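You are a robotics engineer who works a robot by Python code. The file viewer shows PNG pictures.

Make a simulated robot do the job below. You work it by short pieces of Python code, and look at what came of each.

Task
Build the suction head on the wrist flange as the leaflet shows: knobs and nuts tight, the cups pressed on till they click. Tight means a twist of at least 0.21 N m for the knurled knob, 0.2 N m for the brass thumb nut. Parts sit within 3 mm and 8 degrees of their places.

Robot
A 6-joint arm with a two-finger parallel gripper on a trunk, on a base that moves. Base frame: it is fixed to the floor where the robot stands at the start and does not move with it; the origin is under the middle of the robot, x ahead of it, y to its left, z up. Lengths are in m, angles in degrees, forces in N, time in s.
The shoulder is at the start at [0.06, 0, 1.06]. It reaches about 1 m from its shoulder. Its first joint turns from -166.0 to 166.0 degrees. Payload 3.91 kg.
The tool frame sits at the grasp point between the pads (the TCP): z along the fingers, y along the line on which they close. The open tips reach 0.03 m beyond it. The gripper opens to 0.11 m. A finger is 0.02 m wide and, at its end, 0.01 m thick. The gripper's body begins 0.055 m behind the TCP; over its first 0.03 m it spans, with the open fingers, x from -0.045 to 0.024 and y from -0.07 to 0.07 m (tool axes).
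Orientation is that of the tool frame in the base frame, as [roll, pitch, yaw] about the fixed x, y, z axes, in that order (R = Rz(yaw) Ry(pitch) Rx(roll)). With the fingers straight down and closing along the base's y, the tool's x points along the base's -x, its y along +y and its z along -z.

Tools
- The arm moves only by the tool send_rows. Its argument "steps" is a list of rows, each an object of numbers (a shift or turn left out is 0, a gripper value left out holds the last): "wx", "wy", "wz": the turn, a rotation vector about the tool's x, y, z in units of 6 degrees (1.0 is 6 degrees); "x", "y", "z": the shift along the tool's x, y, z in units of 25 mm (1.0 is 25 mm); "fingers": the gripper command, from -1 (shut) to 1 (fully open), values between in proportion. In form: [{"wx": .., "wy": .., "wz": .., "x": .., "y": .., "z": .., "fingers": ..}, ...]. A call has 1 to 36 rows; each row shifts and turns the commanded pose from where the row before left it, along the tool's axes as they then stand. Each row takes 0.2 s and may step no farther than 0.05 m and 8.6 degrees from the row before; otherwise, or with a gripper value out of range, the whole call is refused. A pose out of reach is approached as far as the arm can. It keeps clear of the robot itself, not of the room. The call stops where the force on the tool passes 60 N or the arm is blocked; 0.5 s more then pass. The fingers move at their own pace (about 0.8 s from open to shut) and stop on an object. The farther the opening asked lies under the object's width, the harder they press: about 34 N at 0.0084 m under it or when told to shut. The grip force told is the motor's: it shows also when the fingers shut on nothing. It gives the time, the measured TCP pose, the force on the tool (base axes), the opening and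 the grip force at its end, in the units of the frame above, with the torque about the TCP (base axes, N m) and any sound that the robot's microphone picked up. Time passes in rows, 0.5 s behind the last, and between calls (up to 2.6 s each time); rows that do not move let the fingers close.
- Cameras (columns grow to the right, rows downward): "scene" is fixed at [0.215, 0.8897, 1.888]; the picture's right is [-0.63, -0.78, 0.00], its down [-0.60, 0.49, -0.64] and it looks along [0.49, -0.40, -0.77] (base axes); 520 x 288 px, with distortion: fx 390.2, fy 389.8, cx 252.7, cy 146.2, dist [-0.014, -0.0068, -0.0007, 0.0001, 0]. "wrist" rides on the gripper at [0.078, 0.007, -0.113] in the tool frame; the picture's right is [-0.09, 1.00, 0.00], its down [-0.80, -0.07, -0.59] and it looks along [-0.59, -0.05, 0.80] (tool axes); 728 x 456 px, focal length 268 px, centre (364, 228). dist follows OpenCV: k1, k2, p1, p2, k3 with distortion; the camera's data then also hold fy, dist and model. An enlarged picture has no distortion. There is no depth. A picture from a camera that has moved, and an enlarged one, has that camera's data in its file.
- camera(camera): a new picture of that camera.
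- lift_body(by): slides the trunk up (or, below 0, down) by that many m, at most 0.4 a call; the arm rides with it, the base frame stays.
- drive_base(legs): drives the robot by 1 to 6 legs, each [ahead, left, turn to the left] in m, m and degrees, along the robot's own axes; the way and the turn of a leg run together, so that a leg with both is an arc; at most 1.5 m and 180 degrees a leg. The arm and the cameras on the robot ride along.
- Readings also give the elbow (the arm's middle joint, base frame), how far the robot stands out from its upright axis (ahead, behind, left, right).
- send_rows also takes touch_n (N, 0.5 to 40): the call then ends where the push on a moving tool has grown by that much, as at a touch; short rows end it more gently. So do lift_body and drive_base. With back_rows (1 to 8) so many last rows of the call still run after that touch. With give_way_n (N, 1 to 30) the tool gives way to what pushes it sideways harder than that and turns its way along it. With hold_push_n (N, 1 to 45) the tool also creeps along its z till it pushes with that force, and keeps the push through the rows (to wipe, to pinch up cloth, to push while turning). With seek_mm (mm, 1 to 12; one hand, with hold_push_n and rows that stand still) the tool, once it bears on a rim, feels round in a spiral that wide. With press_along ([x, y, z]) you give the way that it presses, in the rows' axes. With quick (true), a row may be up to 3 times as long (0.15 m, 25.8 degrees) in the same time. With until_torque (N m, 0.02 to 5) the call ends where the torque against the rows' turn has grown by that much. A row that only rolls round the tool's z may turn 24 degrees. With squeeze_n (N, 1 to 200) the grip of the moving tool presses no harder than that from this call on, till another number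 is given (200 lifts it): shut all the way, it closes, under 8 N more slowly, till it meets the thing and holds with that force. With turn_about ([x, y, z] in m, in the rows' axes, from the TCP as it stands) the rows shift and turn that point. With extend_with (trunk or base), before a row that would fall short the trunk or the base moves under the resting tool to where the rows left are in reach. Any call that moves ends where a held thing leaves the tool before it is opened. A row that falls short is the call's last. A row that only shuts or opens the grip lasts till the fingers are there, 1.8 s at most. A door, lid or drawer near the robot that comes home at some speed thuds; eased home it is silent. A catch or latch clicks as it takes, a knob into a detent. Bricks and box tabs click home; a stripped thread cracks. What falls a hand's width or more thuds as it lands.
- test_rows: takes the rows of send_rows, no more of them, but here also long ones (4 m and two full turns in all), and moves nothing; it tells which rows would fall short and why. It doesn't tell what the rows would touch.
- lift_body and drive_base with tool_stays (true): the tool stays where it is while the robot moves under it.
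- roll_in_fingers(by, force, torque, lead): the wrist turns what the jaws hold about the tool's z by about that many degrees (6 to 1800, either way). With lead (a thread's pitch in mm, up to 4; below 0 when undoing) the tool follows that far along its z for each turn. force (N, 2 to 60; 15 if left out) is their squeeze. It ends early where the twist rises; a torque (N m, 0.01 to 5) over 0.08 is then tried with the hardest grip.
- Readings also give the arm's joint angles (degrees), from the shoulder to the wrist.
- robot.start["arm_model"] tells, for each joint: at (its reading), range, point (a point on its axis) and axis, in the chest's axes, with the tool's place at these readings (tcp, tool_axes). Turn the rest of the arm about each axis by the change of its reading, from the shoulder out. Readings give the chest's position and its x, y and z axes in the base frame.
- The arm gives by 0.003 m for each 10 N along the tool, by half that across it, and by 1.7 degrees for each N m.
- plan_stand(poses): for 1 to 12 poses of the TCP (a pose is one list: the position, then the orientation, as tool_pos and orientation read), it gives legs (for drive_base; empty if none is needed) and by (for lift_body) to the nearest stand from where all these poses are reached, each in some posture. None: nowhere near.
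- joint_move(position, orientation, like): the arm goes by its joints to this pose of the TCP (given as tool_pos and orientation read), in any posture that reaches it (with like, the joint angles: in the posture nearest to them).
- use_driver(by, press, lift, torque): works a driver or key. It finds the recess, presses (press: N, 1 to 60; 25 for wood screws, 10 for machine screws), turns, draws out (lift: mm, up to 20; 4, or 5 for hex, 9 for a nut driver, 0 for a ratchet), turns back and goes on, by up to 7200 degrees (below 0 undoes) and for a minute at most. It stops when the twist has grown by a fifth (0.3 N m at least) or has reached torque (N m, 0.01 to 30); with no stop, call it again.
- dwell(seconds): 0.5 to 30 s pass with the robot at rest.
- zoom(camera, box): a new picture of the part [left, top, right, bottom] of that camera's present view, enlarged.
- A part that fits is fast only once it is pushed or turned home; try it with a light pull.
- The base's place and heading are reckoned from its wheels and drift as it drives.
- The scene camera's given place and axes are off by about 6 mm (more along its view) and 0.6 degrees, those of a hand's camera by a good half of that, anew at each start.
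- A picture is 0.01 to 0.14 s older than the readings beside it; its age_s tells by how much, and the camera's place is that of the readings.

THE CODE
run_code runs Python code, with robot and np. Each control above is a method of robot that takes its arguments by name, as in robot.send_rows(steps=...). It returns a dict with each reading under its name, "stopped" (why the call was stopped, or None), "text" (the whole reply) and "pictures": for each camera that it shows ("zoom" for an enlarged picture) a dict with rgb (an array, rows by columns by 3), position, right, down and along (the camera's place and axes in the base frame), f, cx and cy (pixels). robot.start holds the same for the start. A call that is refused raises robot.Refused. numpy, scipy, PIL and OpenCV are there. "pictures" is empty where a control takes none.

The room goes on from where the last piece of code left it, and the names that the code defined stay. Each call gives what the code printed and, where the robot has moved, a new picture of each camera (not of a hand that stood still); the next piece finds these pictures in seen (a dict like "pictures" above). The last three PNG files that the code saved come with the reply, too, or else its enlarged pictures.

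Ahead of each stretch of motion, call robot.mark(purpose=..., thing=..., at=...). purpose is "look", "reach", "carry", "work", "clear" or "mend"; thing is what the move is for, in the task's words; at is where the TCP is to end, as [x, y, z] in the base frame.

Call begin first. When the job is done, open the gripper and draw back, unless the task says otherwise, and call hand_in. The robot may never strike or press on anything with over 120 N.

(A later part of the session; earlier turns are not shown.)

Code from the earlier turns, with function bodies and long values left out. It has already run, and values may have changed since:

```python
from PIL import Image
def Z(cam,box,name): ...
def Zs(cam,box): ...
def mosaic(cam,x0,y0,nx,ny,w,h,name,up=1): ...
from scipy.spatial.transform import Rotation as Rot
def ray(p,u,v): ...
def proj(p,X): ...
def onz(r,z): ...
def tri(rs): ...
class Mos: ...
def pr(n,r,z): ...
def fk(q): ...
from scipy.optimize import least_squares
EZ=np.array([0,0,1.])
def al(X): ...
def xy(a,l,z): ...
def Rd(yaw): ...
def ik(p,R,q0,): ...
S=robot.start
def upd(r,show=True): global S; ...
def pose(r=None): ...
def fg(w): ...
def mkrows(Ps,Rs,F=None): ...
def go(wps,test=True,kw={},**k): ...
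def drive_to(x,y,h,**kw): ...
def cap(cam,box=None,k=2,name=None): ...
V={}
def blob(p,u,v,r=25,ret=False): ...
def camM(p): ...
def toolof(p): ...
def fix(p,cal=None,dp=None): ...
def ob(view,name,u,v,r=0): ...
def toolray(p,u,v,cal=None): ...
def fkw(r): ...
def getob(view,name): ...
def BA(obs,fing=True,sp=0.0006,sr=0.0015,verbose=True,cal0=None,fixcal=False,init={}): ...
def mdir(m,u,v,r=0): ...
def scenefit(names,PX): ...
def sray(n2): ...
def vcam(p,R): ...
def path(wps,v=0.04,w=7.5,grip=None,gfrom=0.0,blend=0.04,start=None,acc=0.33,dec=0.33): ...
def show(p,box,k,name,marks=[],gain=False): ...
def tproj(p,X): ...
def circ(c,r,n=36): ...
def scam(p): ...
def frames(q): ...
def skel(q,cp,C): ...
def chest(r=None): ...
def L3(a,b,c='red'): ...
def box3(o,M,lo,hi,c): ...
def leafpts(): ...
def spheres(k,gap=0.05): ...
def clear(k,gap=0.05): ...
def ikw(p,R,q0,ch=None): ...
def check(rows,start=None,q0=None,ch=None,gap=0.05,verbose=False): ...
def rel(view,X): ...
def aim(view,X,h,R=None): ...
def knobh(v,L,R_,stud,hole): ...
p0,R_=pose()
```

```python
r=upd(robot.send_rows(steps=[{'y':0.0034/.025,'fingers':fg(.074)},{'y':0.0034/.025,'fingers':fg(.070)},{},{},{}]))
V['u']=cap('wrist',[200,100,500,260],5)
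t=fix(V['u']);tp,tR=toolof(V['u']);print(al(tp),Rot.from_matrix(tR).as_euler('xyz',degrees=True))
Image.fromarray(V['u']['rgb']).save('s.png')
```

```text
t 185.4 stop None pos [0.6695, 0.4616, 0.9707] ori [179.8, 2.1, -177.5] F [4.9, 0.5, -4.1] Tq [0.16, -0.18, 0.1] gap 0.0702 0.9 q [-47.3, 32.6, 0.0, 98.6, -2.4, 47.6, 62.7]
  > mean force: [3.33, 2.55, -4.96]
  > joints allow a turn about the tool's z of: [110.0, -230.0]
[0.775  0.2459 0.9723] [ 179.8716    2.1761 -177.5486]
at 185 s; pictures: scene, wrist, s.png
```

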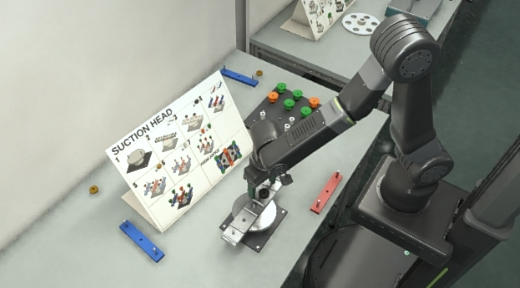

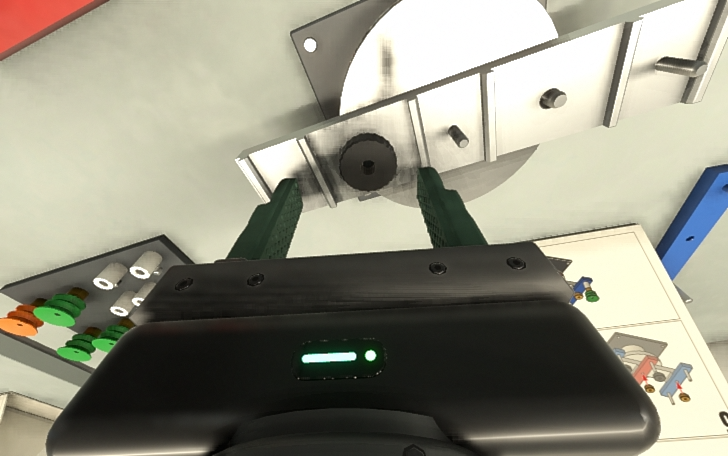

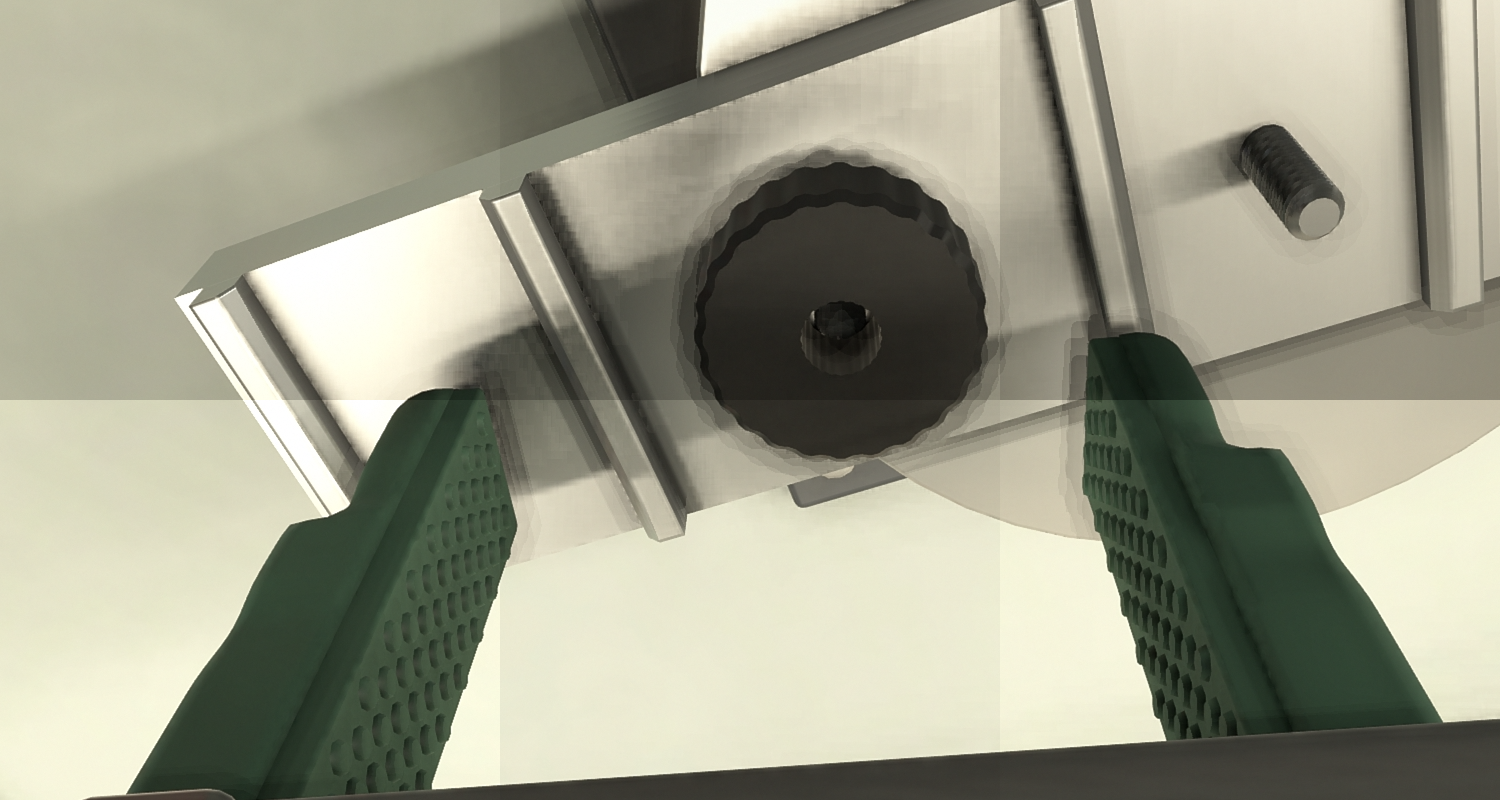

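```python
def twist(ax_tool,deg,up,n,nup=None):
    p0,R_=pose();c=p0+R_@np.array(ax_tool);Ps=[];Rs=[];nup=nup or n
    for i in range(n+1):
        Q=Rot.from_euler('z',deg*i/n,degrees=True).as_matrix()
        Ps.append(c+Q@(p0-c)+[0,0,up*min(1,i/nup)]);Rs.append(Q@R_)
    return mkrows(Ps,Rs)
r=upd(robot.send_rows(steps=twist([.0037,-.042,.023],20,.006,10,3),until_torque=1.5))
V['u']=cap('wrist',[200,60,500,260],5,'s.png')
```

```text
t 187.7 stop None pos [0.6556, 0.4597, 0.9724] ori [179.3, 2.1, -157.3] F [4.0, 2.1, -21.7] Tq [0.68, 0.14, 0.24] gap 0.0703 0.3 q [-48.4, 31.0, 0.0, 100.8, -1.2, 45.9, 42.9]
  > joints allow a turn about the tool's z of: [120.0, -210.0]
at 188 s; pictures: scene, wrist, s.png
```

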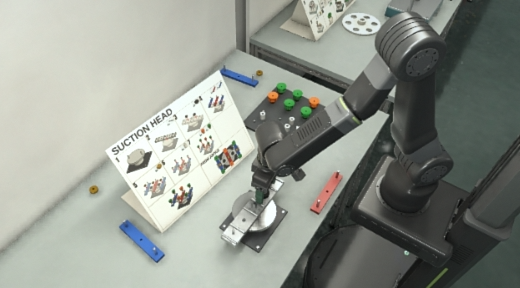

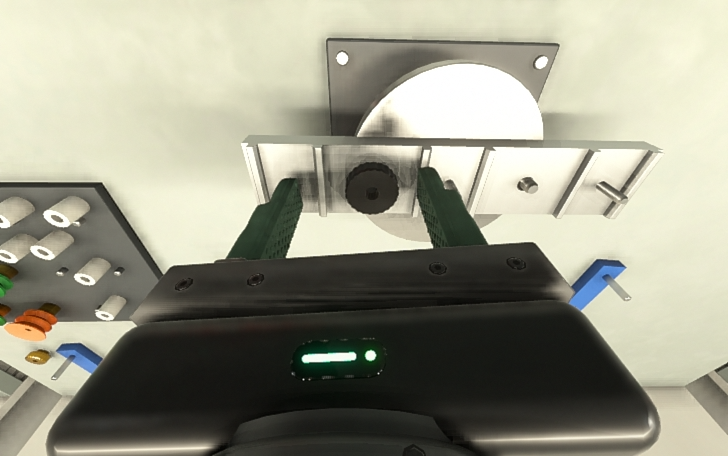

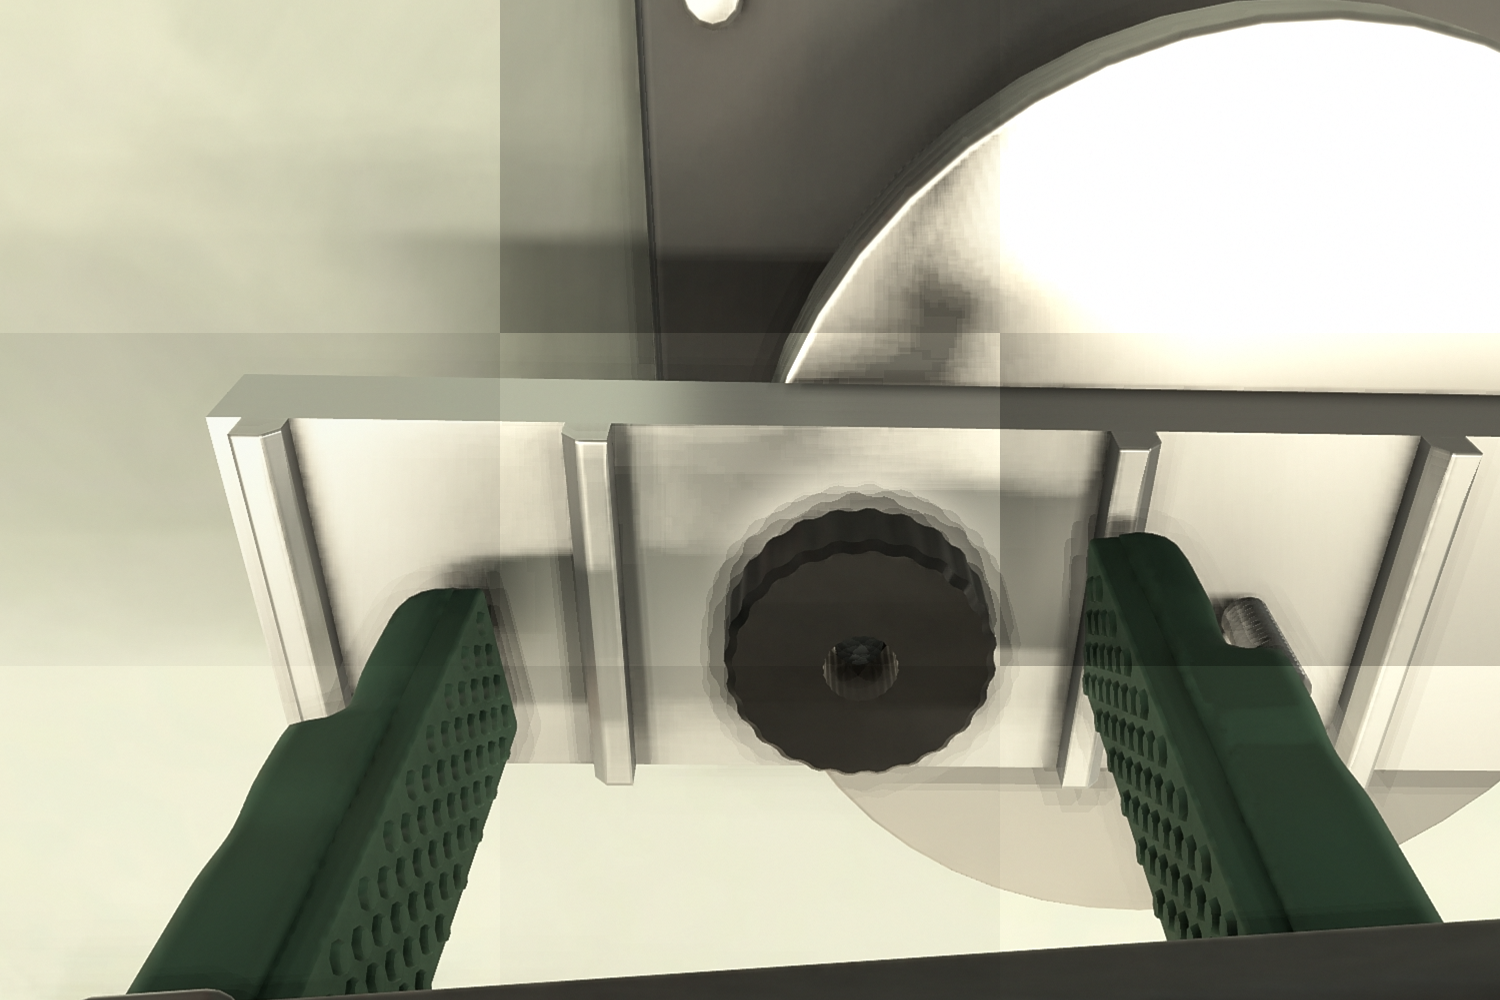

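```python
def beamfit(view,feats,c0=None):
    "feats: (u,v,s,w,h); returns centre of the beam's top face and its heading, in that view's frame"
    p=fix(V[view])
    def P(x,f): 
        u=np.array([np.cos(x[3]),np.sin(x[3]),0]);w=np.array([u[1],-u[0],0]);return x[:3]+f[2]*u+f[3]*w+f[4]*EZ
    s=least_squares(lambda x:np.concatenate([proj(p,P(x,f))-f[:2] for f in feats]),np.r_[xy(.7636,.31,.931),np.radians(106.4)],x_scale=[.001,.001,.001,.01])
    print('beam',al(s.x[:3]),np.degrees(s.x[3]).round(2),'res',s.fun.round(1))
    return lambda s_,w,h:P(s.x,(0,0,s_,w,h))
def intool(view,X):
    tp,tR=toolof(V[view]);return tR.T@(X-tp)
Bm=beamfit('t',[(53,477,-.125,-.024,0),(746,419,0,0,.021),(1042,288,.05,0,.008),(263,401,-.079,-.024,0),(570,290,-.021,-.024,0),(830,192,.021,-.024,0),(1243,42,.079,-.024,0)])
print(intool('t',Bm(-.1,0,.021)),intool('t',Bm(-.1,0,.01)),'gap .0559')
Bm=beamfit('u',[(207,417,-.125,-.024,0),(610,424,-.079,-.024,0),(1112,432,-.021,-.024,0),(634,764,-.079,.024,0),(1058,768,-.021,.024,0)])
print(intool('u',Bm(-.1,0,.021)),intool('u',Bm(-.1,0,.01)),'gap',S['finger_gap'])
u=V['u']
print([onz(toolray(u,*uv),.03) for uv in [(485,589),(517,722),(1090,541)]])
for uv in [(452,589),(408,598),(350,706),(289,725),(1122,535),(1180,550),(1222,642),(1276,650)]:
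    o,d=toolray(u,*uv);print(uv,o+d*(.01-o[0])/d[0])
```

```text
beam [0.7654 0.3063 0.9304] 106.09 res [ 0.5  0.3  3.   2.9 -4.5  3.9  1.  -1.2  0.5 -3.  -2.4  0.4  1.9 -3.2]
[ 0.0024 -0.0339  0.0186] [ 0.0028 -0.0338  0.0296] gap .0559
beam [0.7657 0.3093 0.9323] 106.24 res [-1.7  0.1  1.4 -0.2 -0.1 -0.   2.4  0.4 -2.  -0.3]
[ 0.0027 -0.0415  0.0181] [ 0.0031 -0.0417  0.0291] gap 0.0703
[array([ 0.0098, -0.0349,  0.03  ]), array([-0.0084, -0.0352,  0.03  ]), array([0.0097, 0.0355, 0.03  ])]
(452, 589) [ 0.01   -0.0389  0.0304]
(408, 598) [ 0.01   -0.0438  0.0289]
(350, 706) [ 0.01   -0.0438  0.0045]
(289, 725) [ 0.01   -0.0492  0.0015]
(1122, 535) [0.01   0.0392 0.0302]
(1180, 550) [0.01   0.0446 0.0251]
(1222, 642) [0.01   0.0441 0.0037]
(1276, 650) [0.01   0.0487 0.0014]
at 188 s; pictures: none, as the robot has not moved
```

```python
r=upd(robot.send_rows(steps=[{'x':-0.04}]*18,touch_n=35))
V['u']=cap('wrist',[200,60,500,260],5,'s.png')
```

```text
t 191.7 stop stopped in row 17: the force on the tool changed by as much as was asked; the commanded pose now lies on the row's line, as far along as the tool got pos [0.6596, 0.4604, 0.9722] ori [179.8, -0.7, -160.7] F [-7.3, -1.9, 1.4] Tq [-0.24, 0.24, -0.29] gap 0.0701 0.1 q [-47.2, 32.6, 0.0, 97.9, 1.0, 49.7, 43.5]
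  > joints allow a turn about the tool's z of: [130.0, -210.0]
  > stopped in row 17: the force on the tool changed by as much as was asked; the commanded pose now lies on the row's line, as far along as the tool got
at 192 s; pictures: scene, wrist, s.png
```

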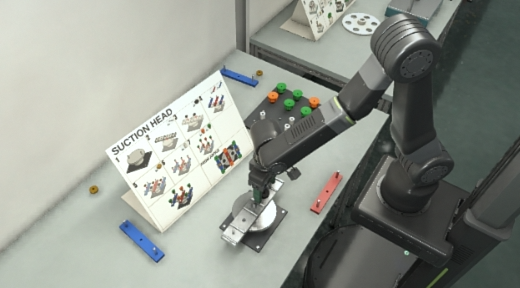

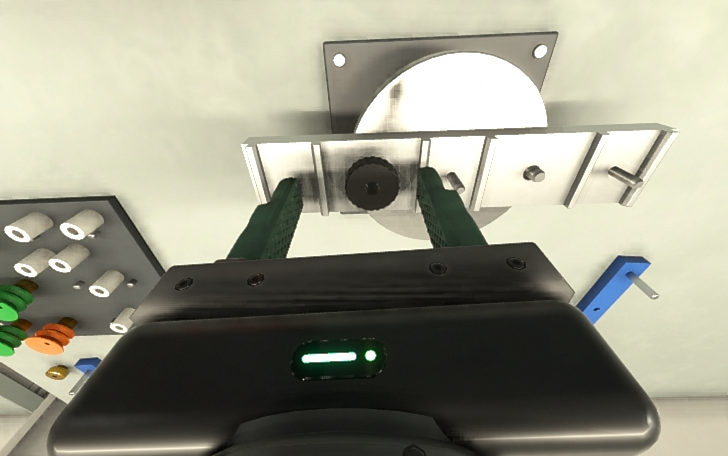

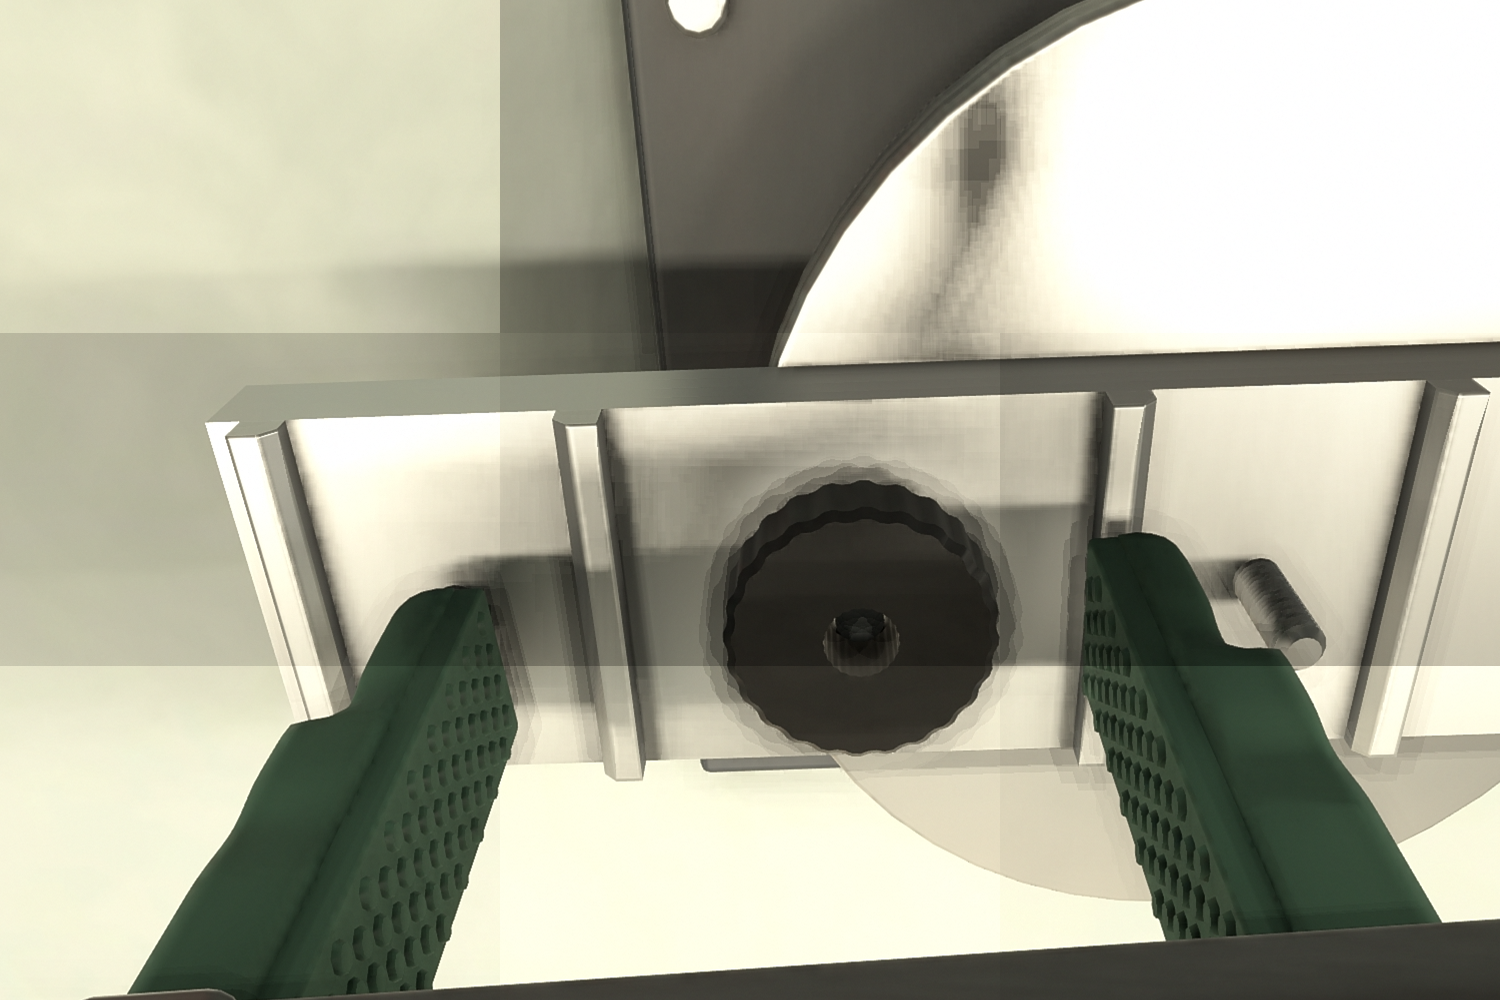

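```python
rows=twist([.0029,-.0415,.021],86,0.0,17)
check(rows,gap=.07)
r=upd(robot.send_rows(steps=rows+[{},{}],until_torque=1.0))
V['u']=cap('wrist',[150,0,500,260],4,'s.png')
```

```text
rows 17 leaf/wall/table [(0.173, 'finger', 0), (0.471, 'wrist', 0), (0.141, 'upper', 0)] ik 0.0 dq 5.3 q [-49.  27.   0. 108.  -0.  46. -40.]
t 195.5 stop None pos [0.6288, 0.4133, 0.9719] ori [179.9, -0.4, -73.7] F [-10.3, 1.3, -4.7] Tq [0.05, 0.24, 0.12] gap 0.0686 0.0 q [-48.5, 27.2, 0.0, 107.5, -0.1, 45.7, -41.4]
  > mean force: [-9.07, 0.94, -4.21]
  > joints allow a turn about the tool's z of: [210.0, -130.0]
at 196 s; pictures: scene, wrist, s.png
```

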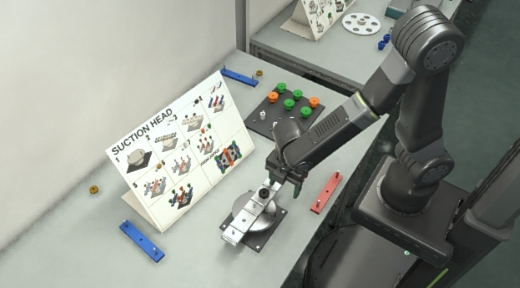

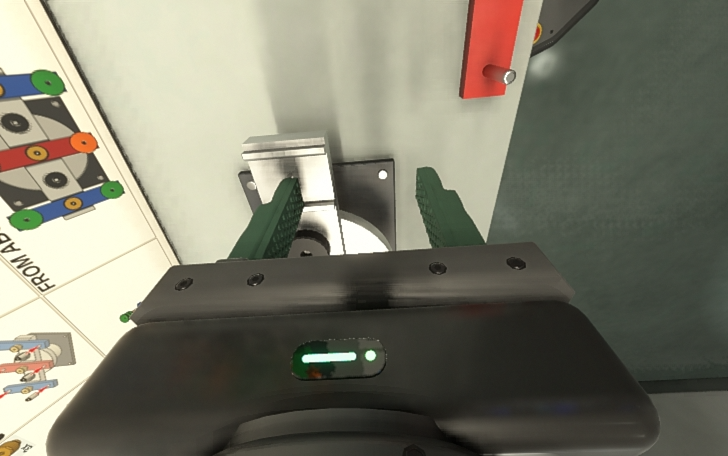

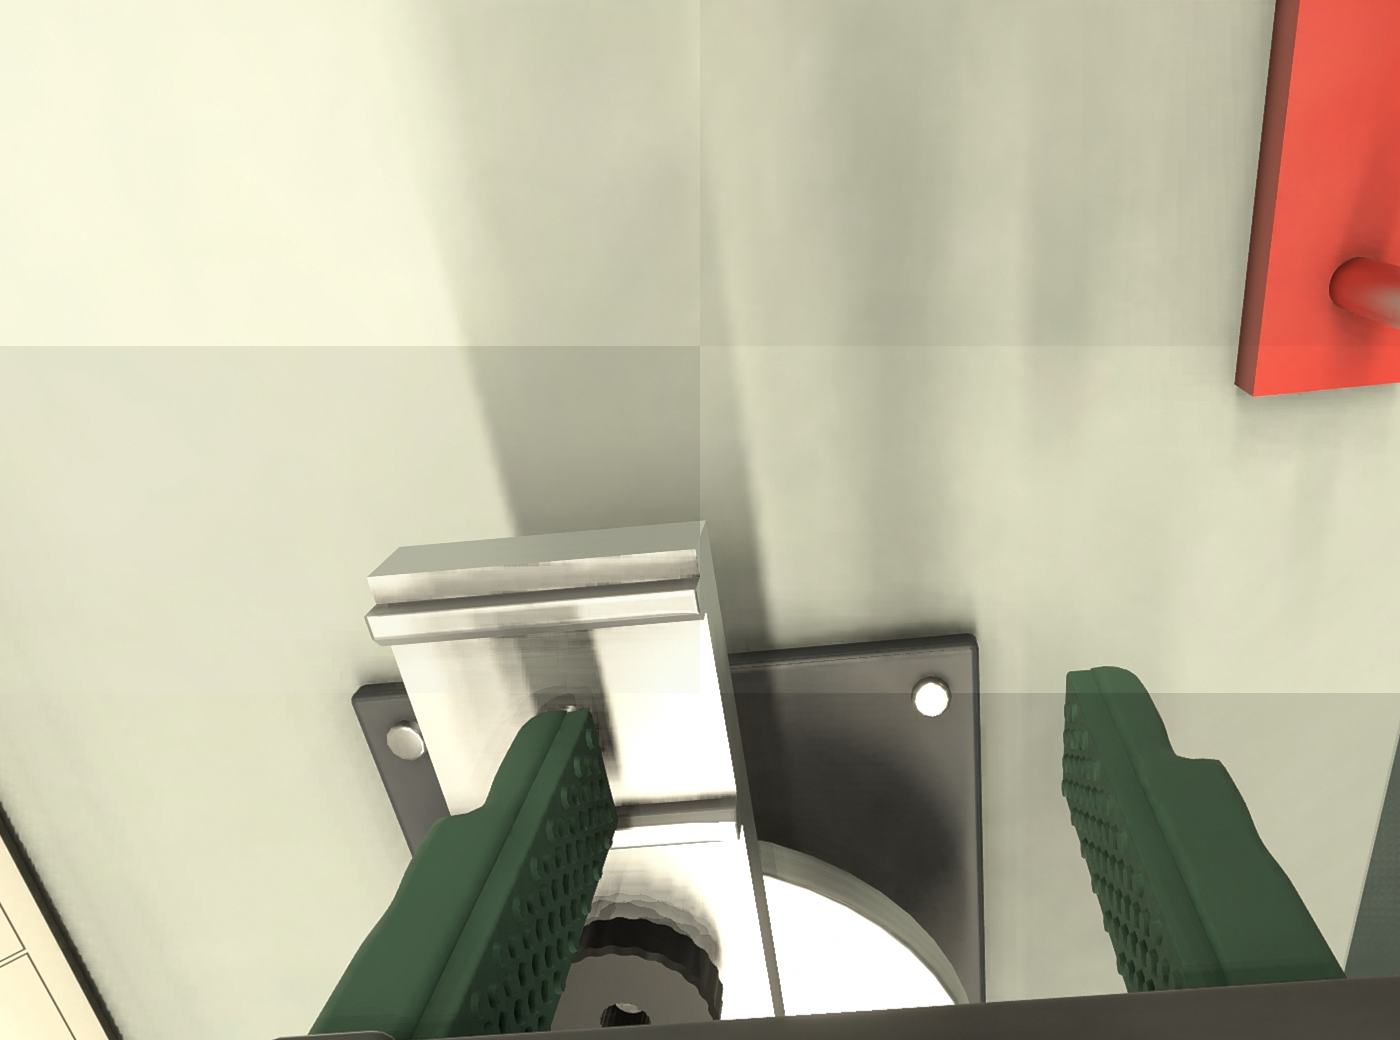

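```python
Bm=beamfit('u',[(368,577,-.125,.024,0),(697,549,-.125,-.024,0),(737,795,-.0845,-.024,0),(625,1021,-.05,0,.014)])
print(intool('u',Bm(-.1,0,.021)),intool('u',Bm(-.1,0,.021))[1]+S['finger_gap']/2)
r=upd(robot.send_rows(steps=[{'y':0.06}]*12+[{},{}]))
V['u']=cap('wrist',[150,0,500,260],4,'s.png')
```

```text
beam [0.7643 0.3077 0.9321] 106.1 res [-1.   0.4 -0.   0.1  1.8  1.2 -0.6 -1.8]
[ 0.0041 -0.0406  0.0182] -0.006273741228702258
t 198.4 stop None pos [0.6251, 0.4122, 0.9716] ori [-178.6, 0.2, -73.5] F [34.2, 11.5, -9.7] Tq [0.05, -0.32, 0.21] gap 0.0747 17.8 q [-50.2, 25.8, 0.0, 109.9, -1.7, 42.9, -38.7]
  > mean force: [33.04, 10.61, -8.66]
  > joints allow a turn about the tool's z of: [210.0, -130.0]
at 198 s; pictures: scene, wrist, s.png
```

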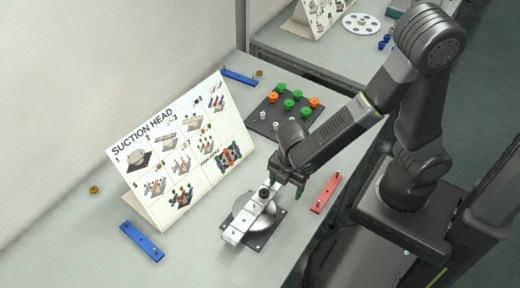

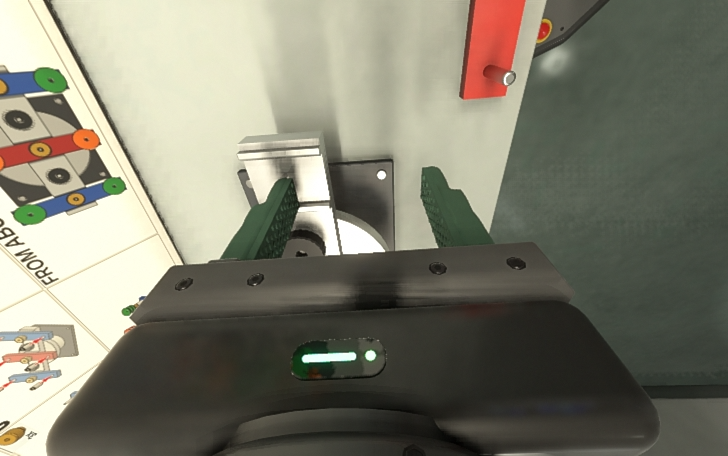

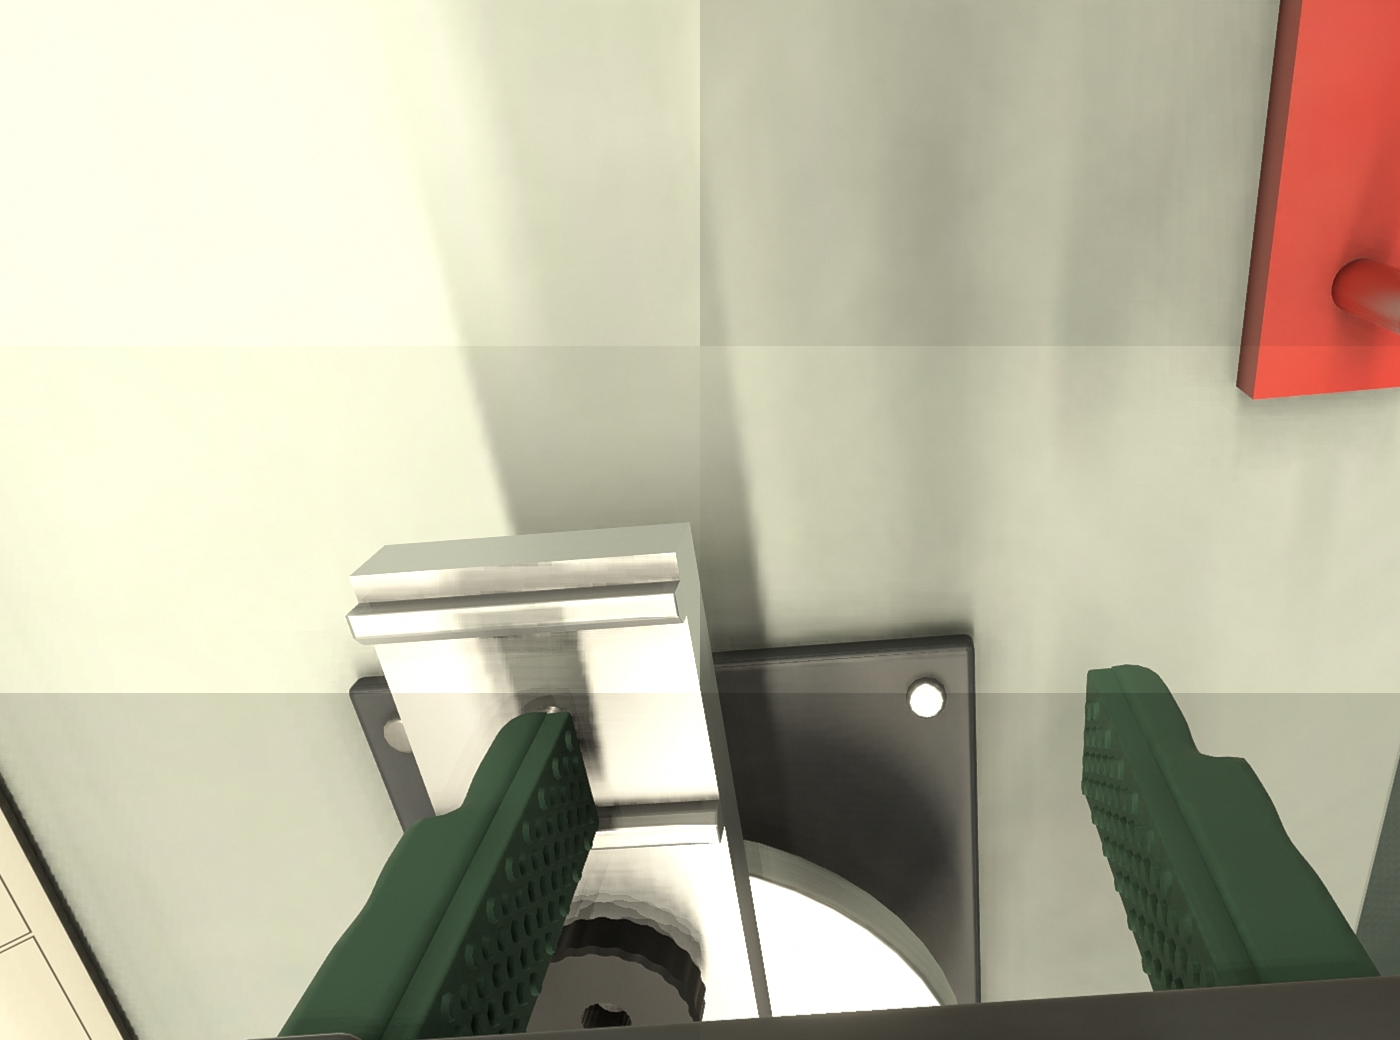

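```python
Bm=beamfit('u',[(351,576,-.125,.024,0),(677,553,-.125,-.024,0),(719,799,-.0845,-.024,0),(606,1019,-.05,0,.014)])
print(intool('u',Bm(-.1,0,.021)),intool('u',Bm(-.1,0,.021))[1]+S['finger_gap']/2)
r=upd(robot.send_rows(steps=[{'y':0.05,'z':.015}]*6+[{},{}]))
V['u']=cap('wrist',[150,0,500,260],4,'s.png')
```

```text
beam [0.7646 0.3082 0.931 ] 105.92 res [-0.9  0.5  0.1  0.4  1.6 -0.  -0.8 -1.1]
[ 0.0038 -0.0441  0.0186] -0.006770874186377375
t 200.6 stop None pos [0.608, 0.4058, 0.9678] ori [-179.6, -0.4, -73.6] F [-0.2, -0.2, -0.2] Tq [0.01, 0.02, 0.0] gap 0.0694 0.1 q [-51.3, 25.7, 0.0, 111.0, -0.6, 43.4, -38.1]
  > mean force: [4.8, 1.13, -0.78]
  > joints allow a turn about the tool's z of: [210.0, -130.0]
at 201 s; pictures: scene, wrist, s.png
```

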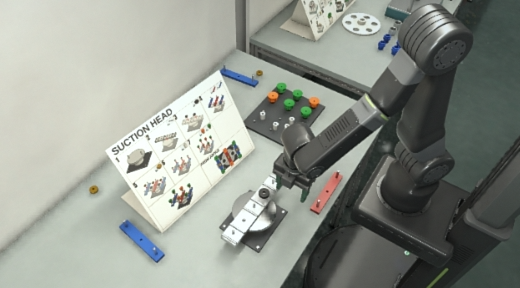

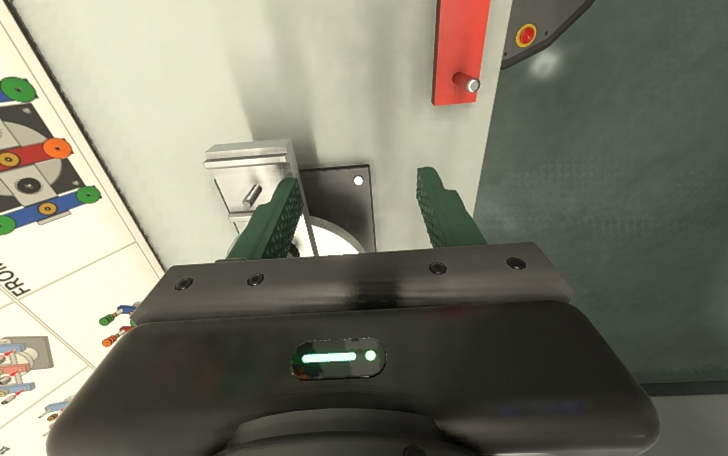

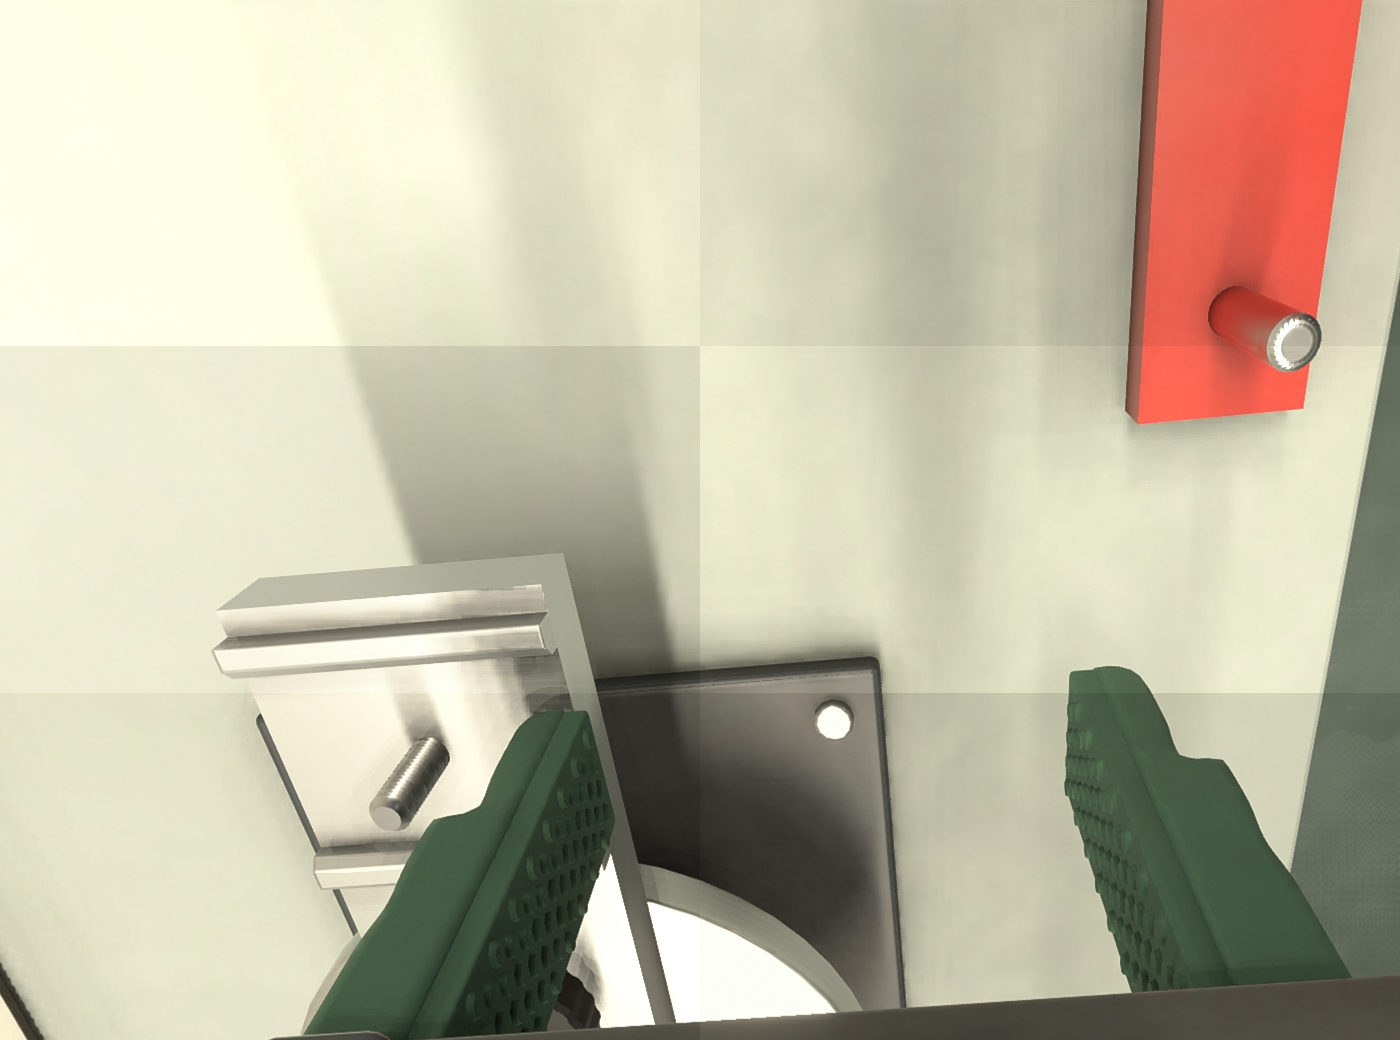

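```python
p0,_=pose()
KA=xy(.7640,.2585,.945)
rows=path([(p0+[0,0,.03],None),(KA+[0,0,.052],Rd(286.3+30)),(KA+[0,0,.042],None)],v=.025,blend=.02,grip=.039,gfrom=.3)
r=upd(robot.send_rows(steps=rows))
V['v']=cap('wrist',[230,0,500,260],5,'s.png')
```

```text
t 202.8 stop None pos [0.6564, 0.4679, 0.9858] ori [180.0, -0.1, -43.9] F [-0.2, -0.1, -0.3] Tq [-0.01, 0.02, 0.03] gap 0.0385 0.0 q [-48.5, 31.1, 0.0, 97.1, -0.2, 51.7, -71.2]
  > joints allow a turn about the tool's z of: [240.0, -100.0]
at 203 s; pictures: scene, wrist, s.png
```

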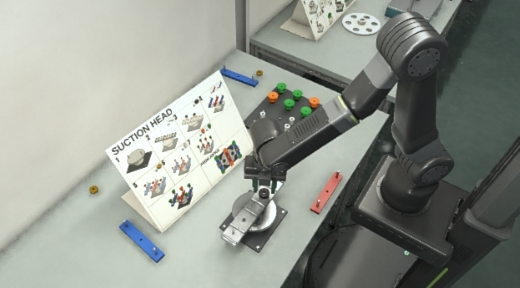

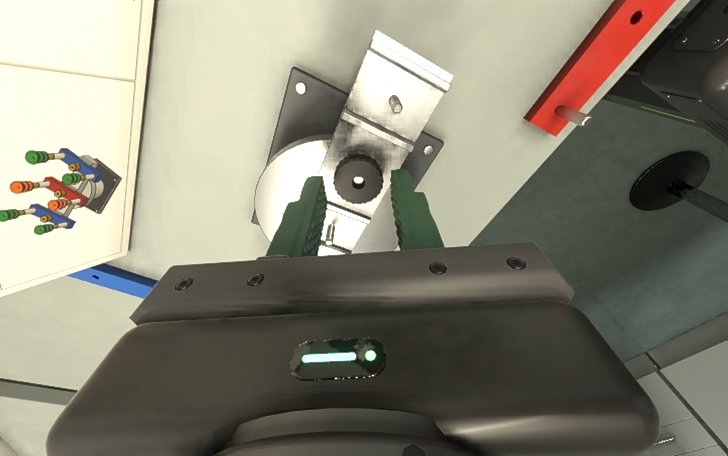

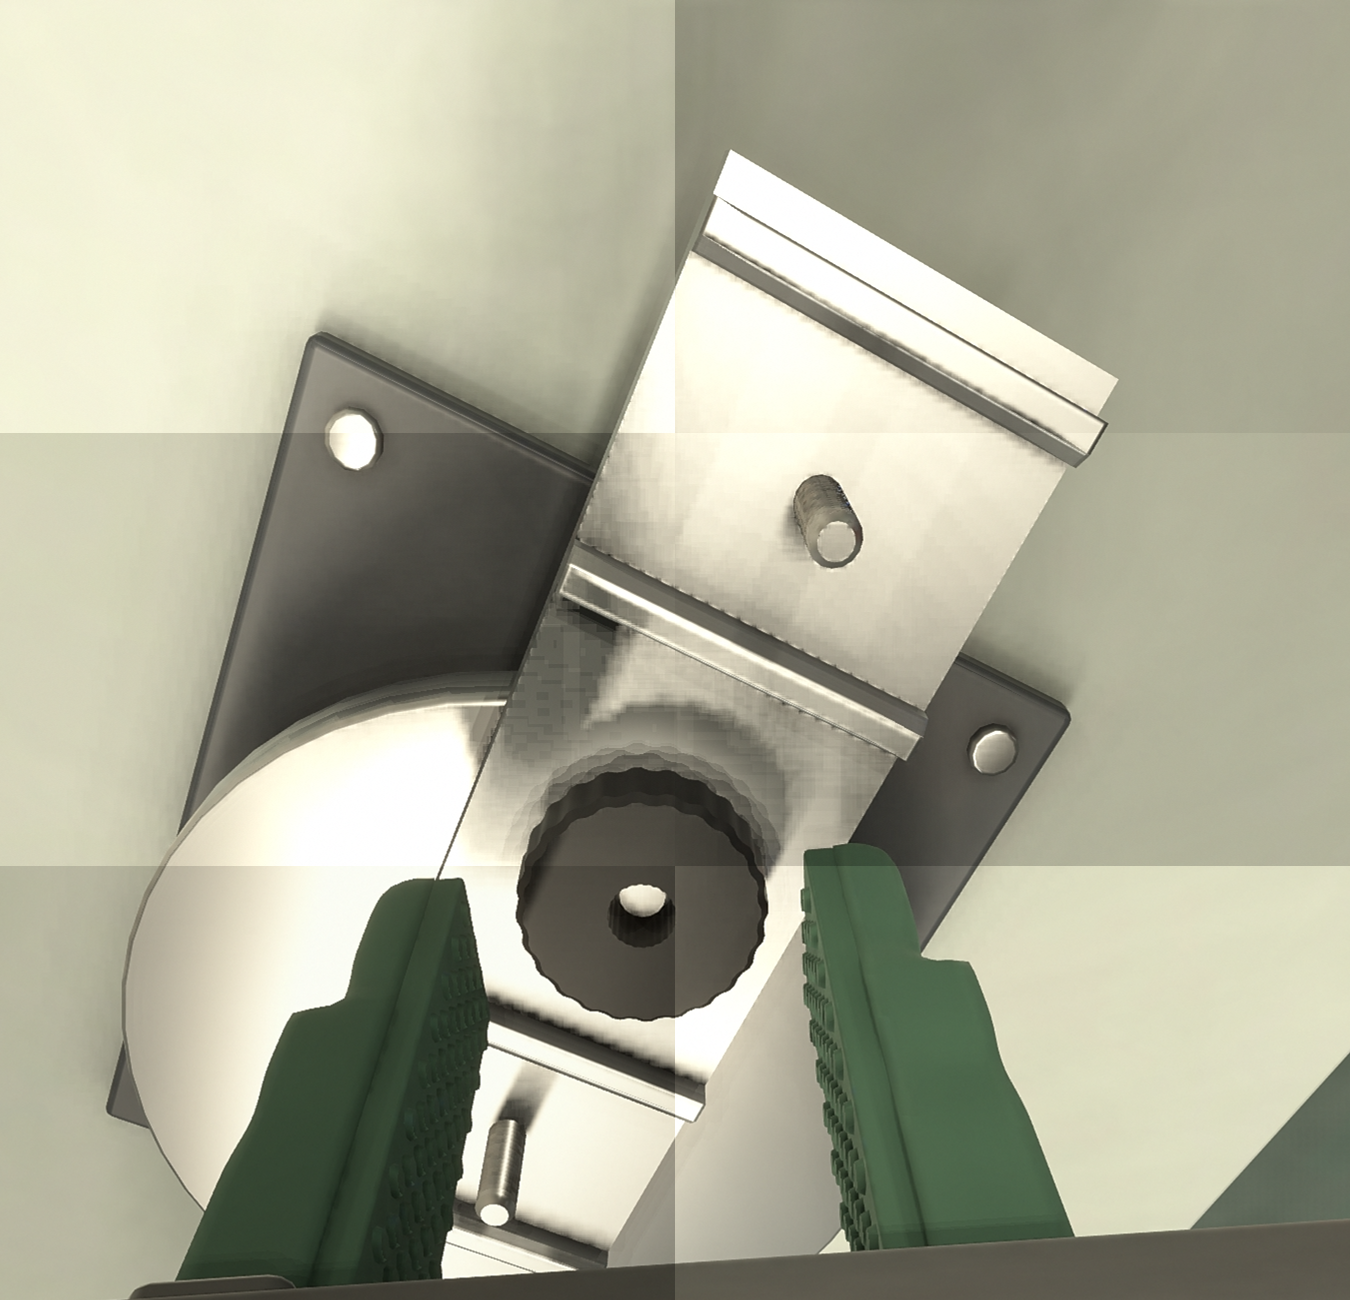

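```python
Bm=beamfit('v',[(730,150,-.125,.024,0),(1118,379,-.125,-.024,0),(836,542,-.1,0,.021),(494,1214,0,0,.021),(927,719,-.0845,-.024,0),(704,1085,-.021,-.024,0)])
p=fix(V['v']);ax=Bm(-.05,0,0)
for h in (.013,.014,.015,.016): print(h,proj(p,ax+[0,0,h]),np.linalg.norm(onz(ray(p,516,905),ax[2]+h-.001)-onz(ray(p,769,905),ax[2]+h-.001)))
print('stud top',[proj(p,ax+[0,0,h]) for h in (.007,.008,.009)])
print('axis in tool',intool('v',ax))
# rib height
for h in (.004,.005,.006): print(h,proj(p,Bm(-.1205,-.024,h)),proj(p,Bm(-.0795,-.024,h)),proj(p,Bm(-.0205,-.024,h)))
```

```text
beam [0.7645 0.3082 0.9316] 105.79 res [ 1.3  0.5  0.2  1.6  1.   2.9 -1.   3.7 -2.3 -9.2  0.2 -0.1]
0.013 [638.2546 906.3812] 0.03266691089625747
0.014 [638.1238 909.9341] 0.03245910944464994
0.015 [637.9917 913.5206] 0.032251307993042364
0.016 [637.8583 917.141 ] 0.03204350654143488
stud top [array([639.0148, 885.7421]), array([638.891 , 889.1034]), array([638.766 , 892.4955])]
axis in tool [-0.0017 -0.0006  0.0554]
0.004 [1103.2231  427.8161] [908.6596 755.988 ] [ 703.323 1102.331]
0.005 [1105.6182  429.3387] [909.8154 758.876 ] [ 703.4723 1106.1526]
0.006 [1108.0397  430.8781] [910.9822 761.7917] [ 703.6229 1110.0051]
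at 203 s; pictures: none, as the robot has not moved
```

```python
robot.mark(purpose='work',thing='knurled knob',at=[float(v) for v in KA+[0,0,.02]])
rows=[{'x':-.0012/.025,'z':.2},{'x':-.0005/.025,'z':.35},{'z':.23},{'z':.09},{'fingers':-1},{},{},{}]
r=upd(robot.send_rows(steps=rows))
V['w']=cap('wrist',[290,130,430,260],6)
r=upd(robot.send_rows(steps=[{'wz':.5}]*21,until_torque=0.3))
V['x']=cap('wrist',[290,130,430,260],6)
Image.fromarray(np.hstack([V['w']['rgb'],V['x']['rgb']])).save('s.png')
```

```text
t 205.2 stop None pos [0.6545, 0.4691, 0.9638] ori [180.0, 0.2, -44.1] F [-0.9, 0.5, -0.4] Tq [-0.06, 0.16, -0.01] gap 0.0302 34.4 q [-48.5, 33.4, 0.0, 98.0, 0.3, 48.5, -71.3]
  > mean force: [-0.44, 0.47, 0.25]
  > joints allow a turn about the tool's z of: [240.0, -100.0]
t 206.2 stop stopped in row 3: the torque grew by the amount asked; the commanded pose is now the measured one pos [0.6544, 0.4692, 0.9639] ori [179.8, 0.0, -47.9] F [1.8, 0.4, -0.1] Tq [0.03, -0.13, -0.33] gap 0.0301 34.3 q [-48.6, 33.5, 0.0, 98.0, 0.1, 48.6, -67.3]
  > joints allow a turn about the tool's z of: [240.0, -100.0]
  > stopped in row 3: the torque grew by the amount asked; the commanded pose is now the measured one
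at 206 s; pictures: scene, wrist, s.png
```

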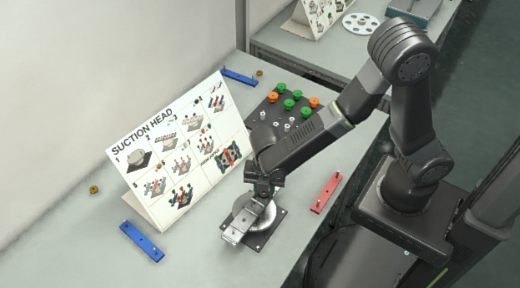

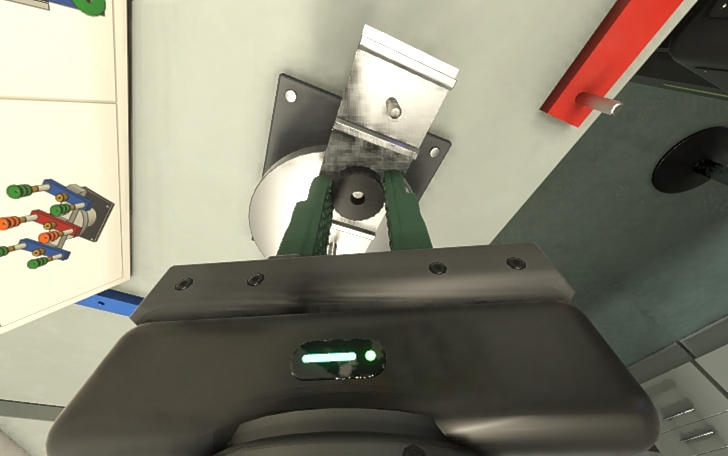

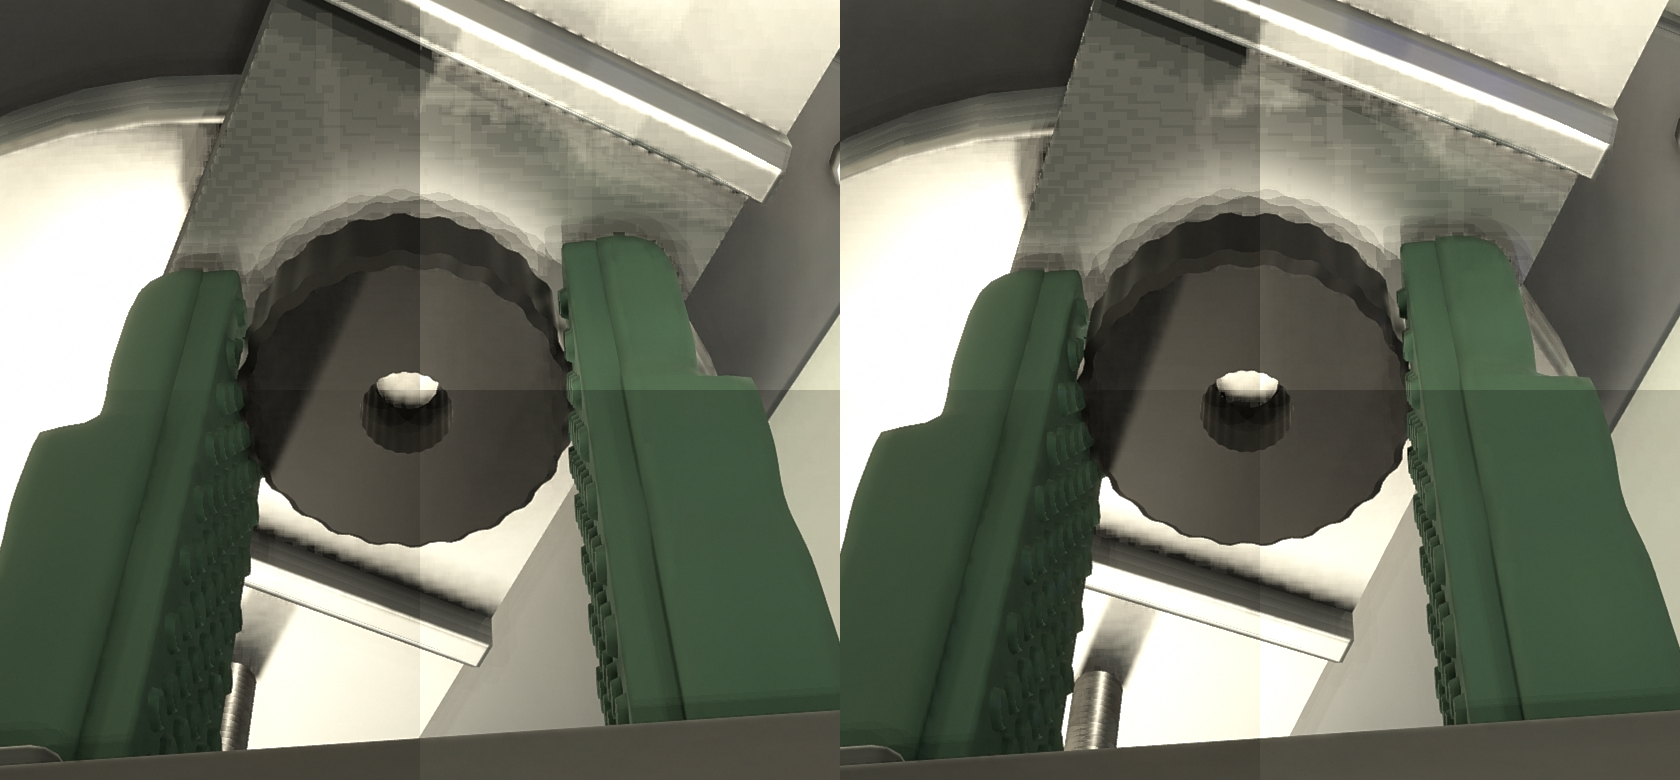

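```python
for i in range(6):
    r=upd(robot.send_rows(steps=[{'wz':.13}]))
    if r['ft_torque'][2]>0.26: break
```

```text
t 206.7 stop None pos [0.6544, 0.4692, 0.9639] ori [179.8, 0.0, -47.9] F [-3.0, -0.6, 1.3] Tq [-0.02, 0.1, 0.3] gap 0.0301 33.8 q [-48.5, 33.5, 0.0, 98.0, 0.1, 48.7, -67.3]
  > joints allow a turn about the tool's z of: [240.0, -100.0]
at 207 s; pictures: scene, wrist
```

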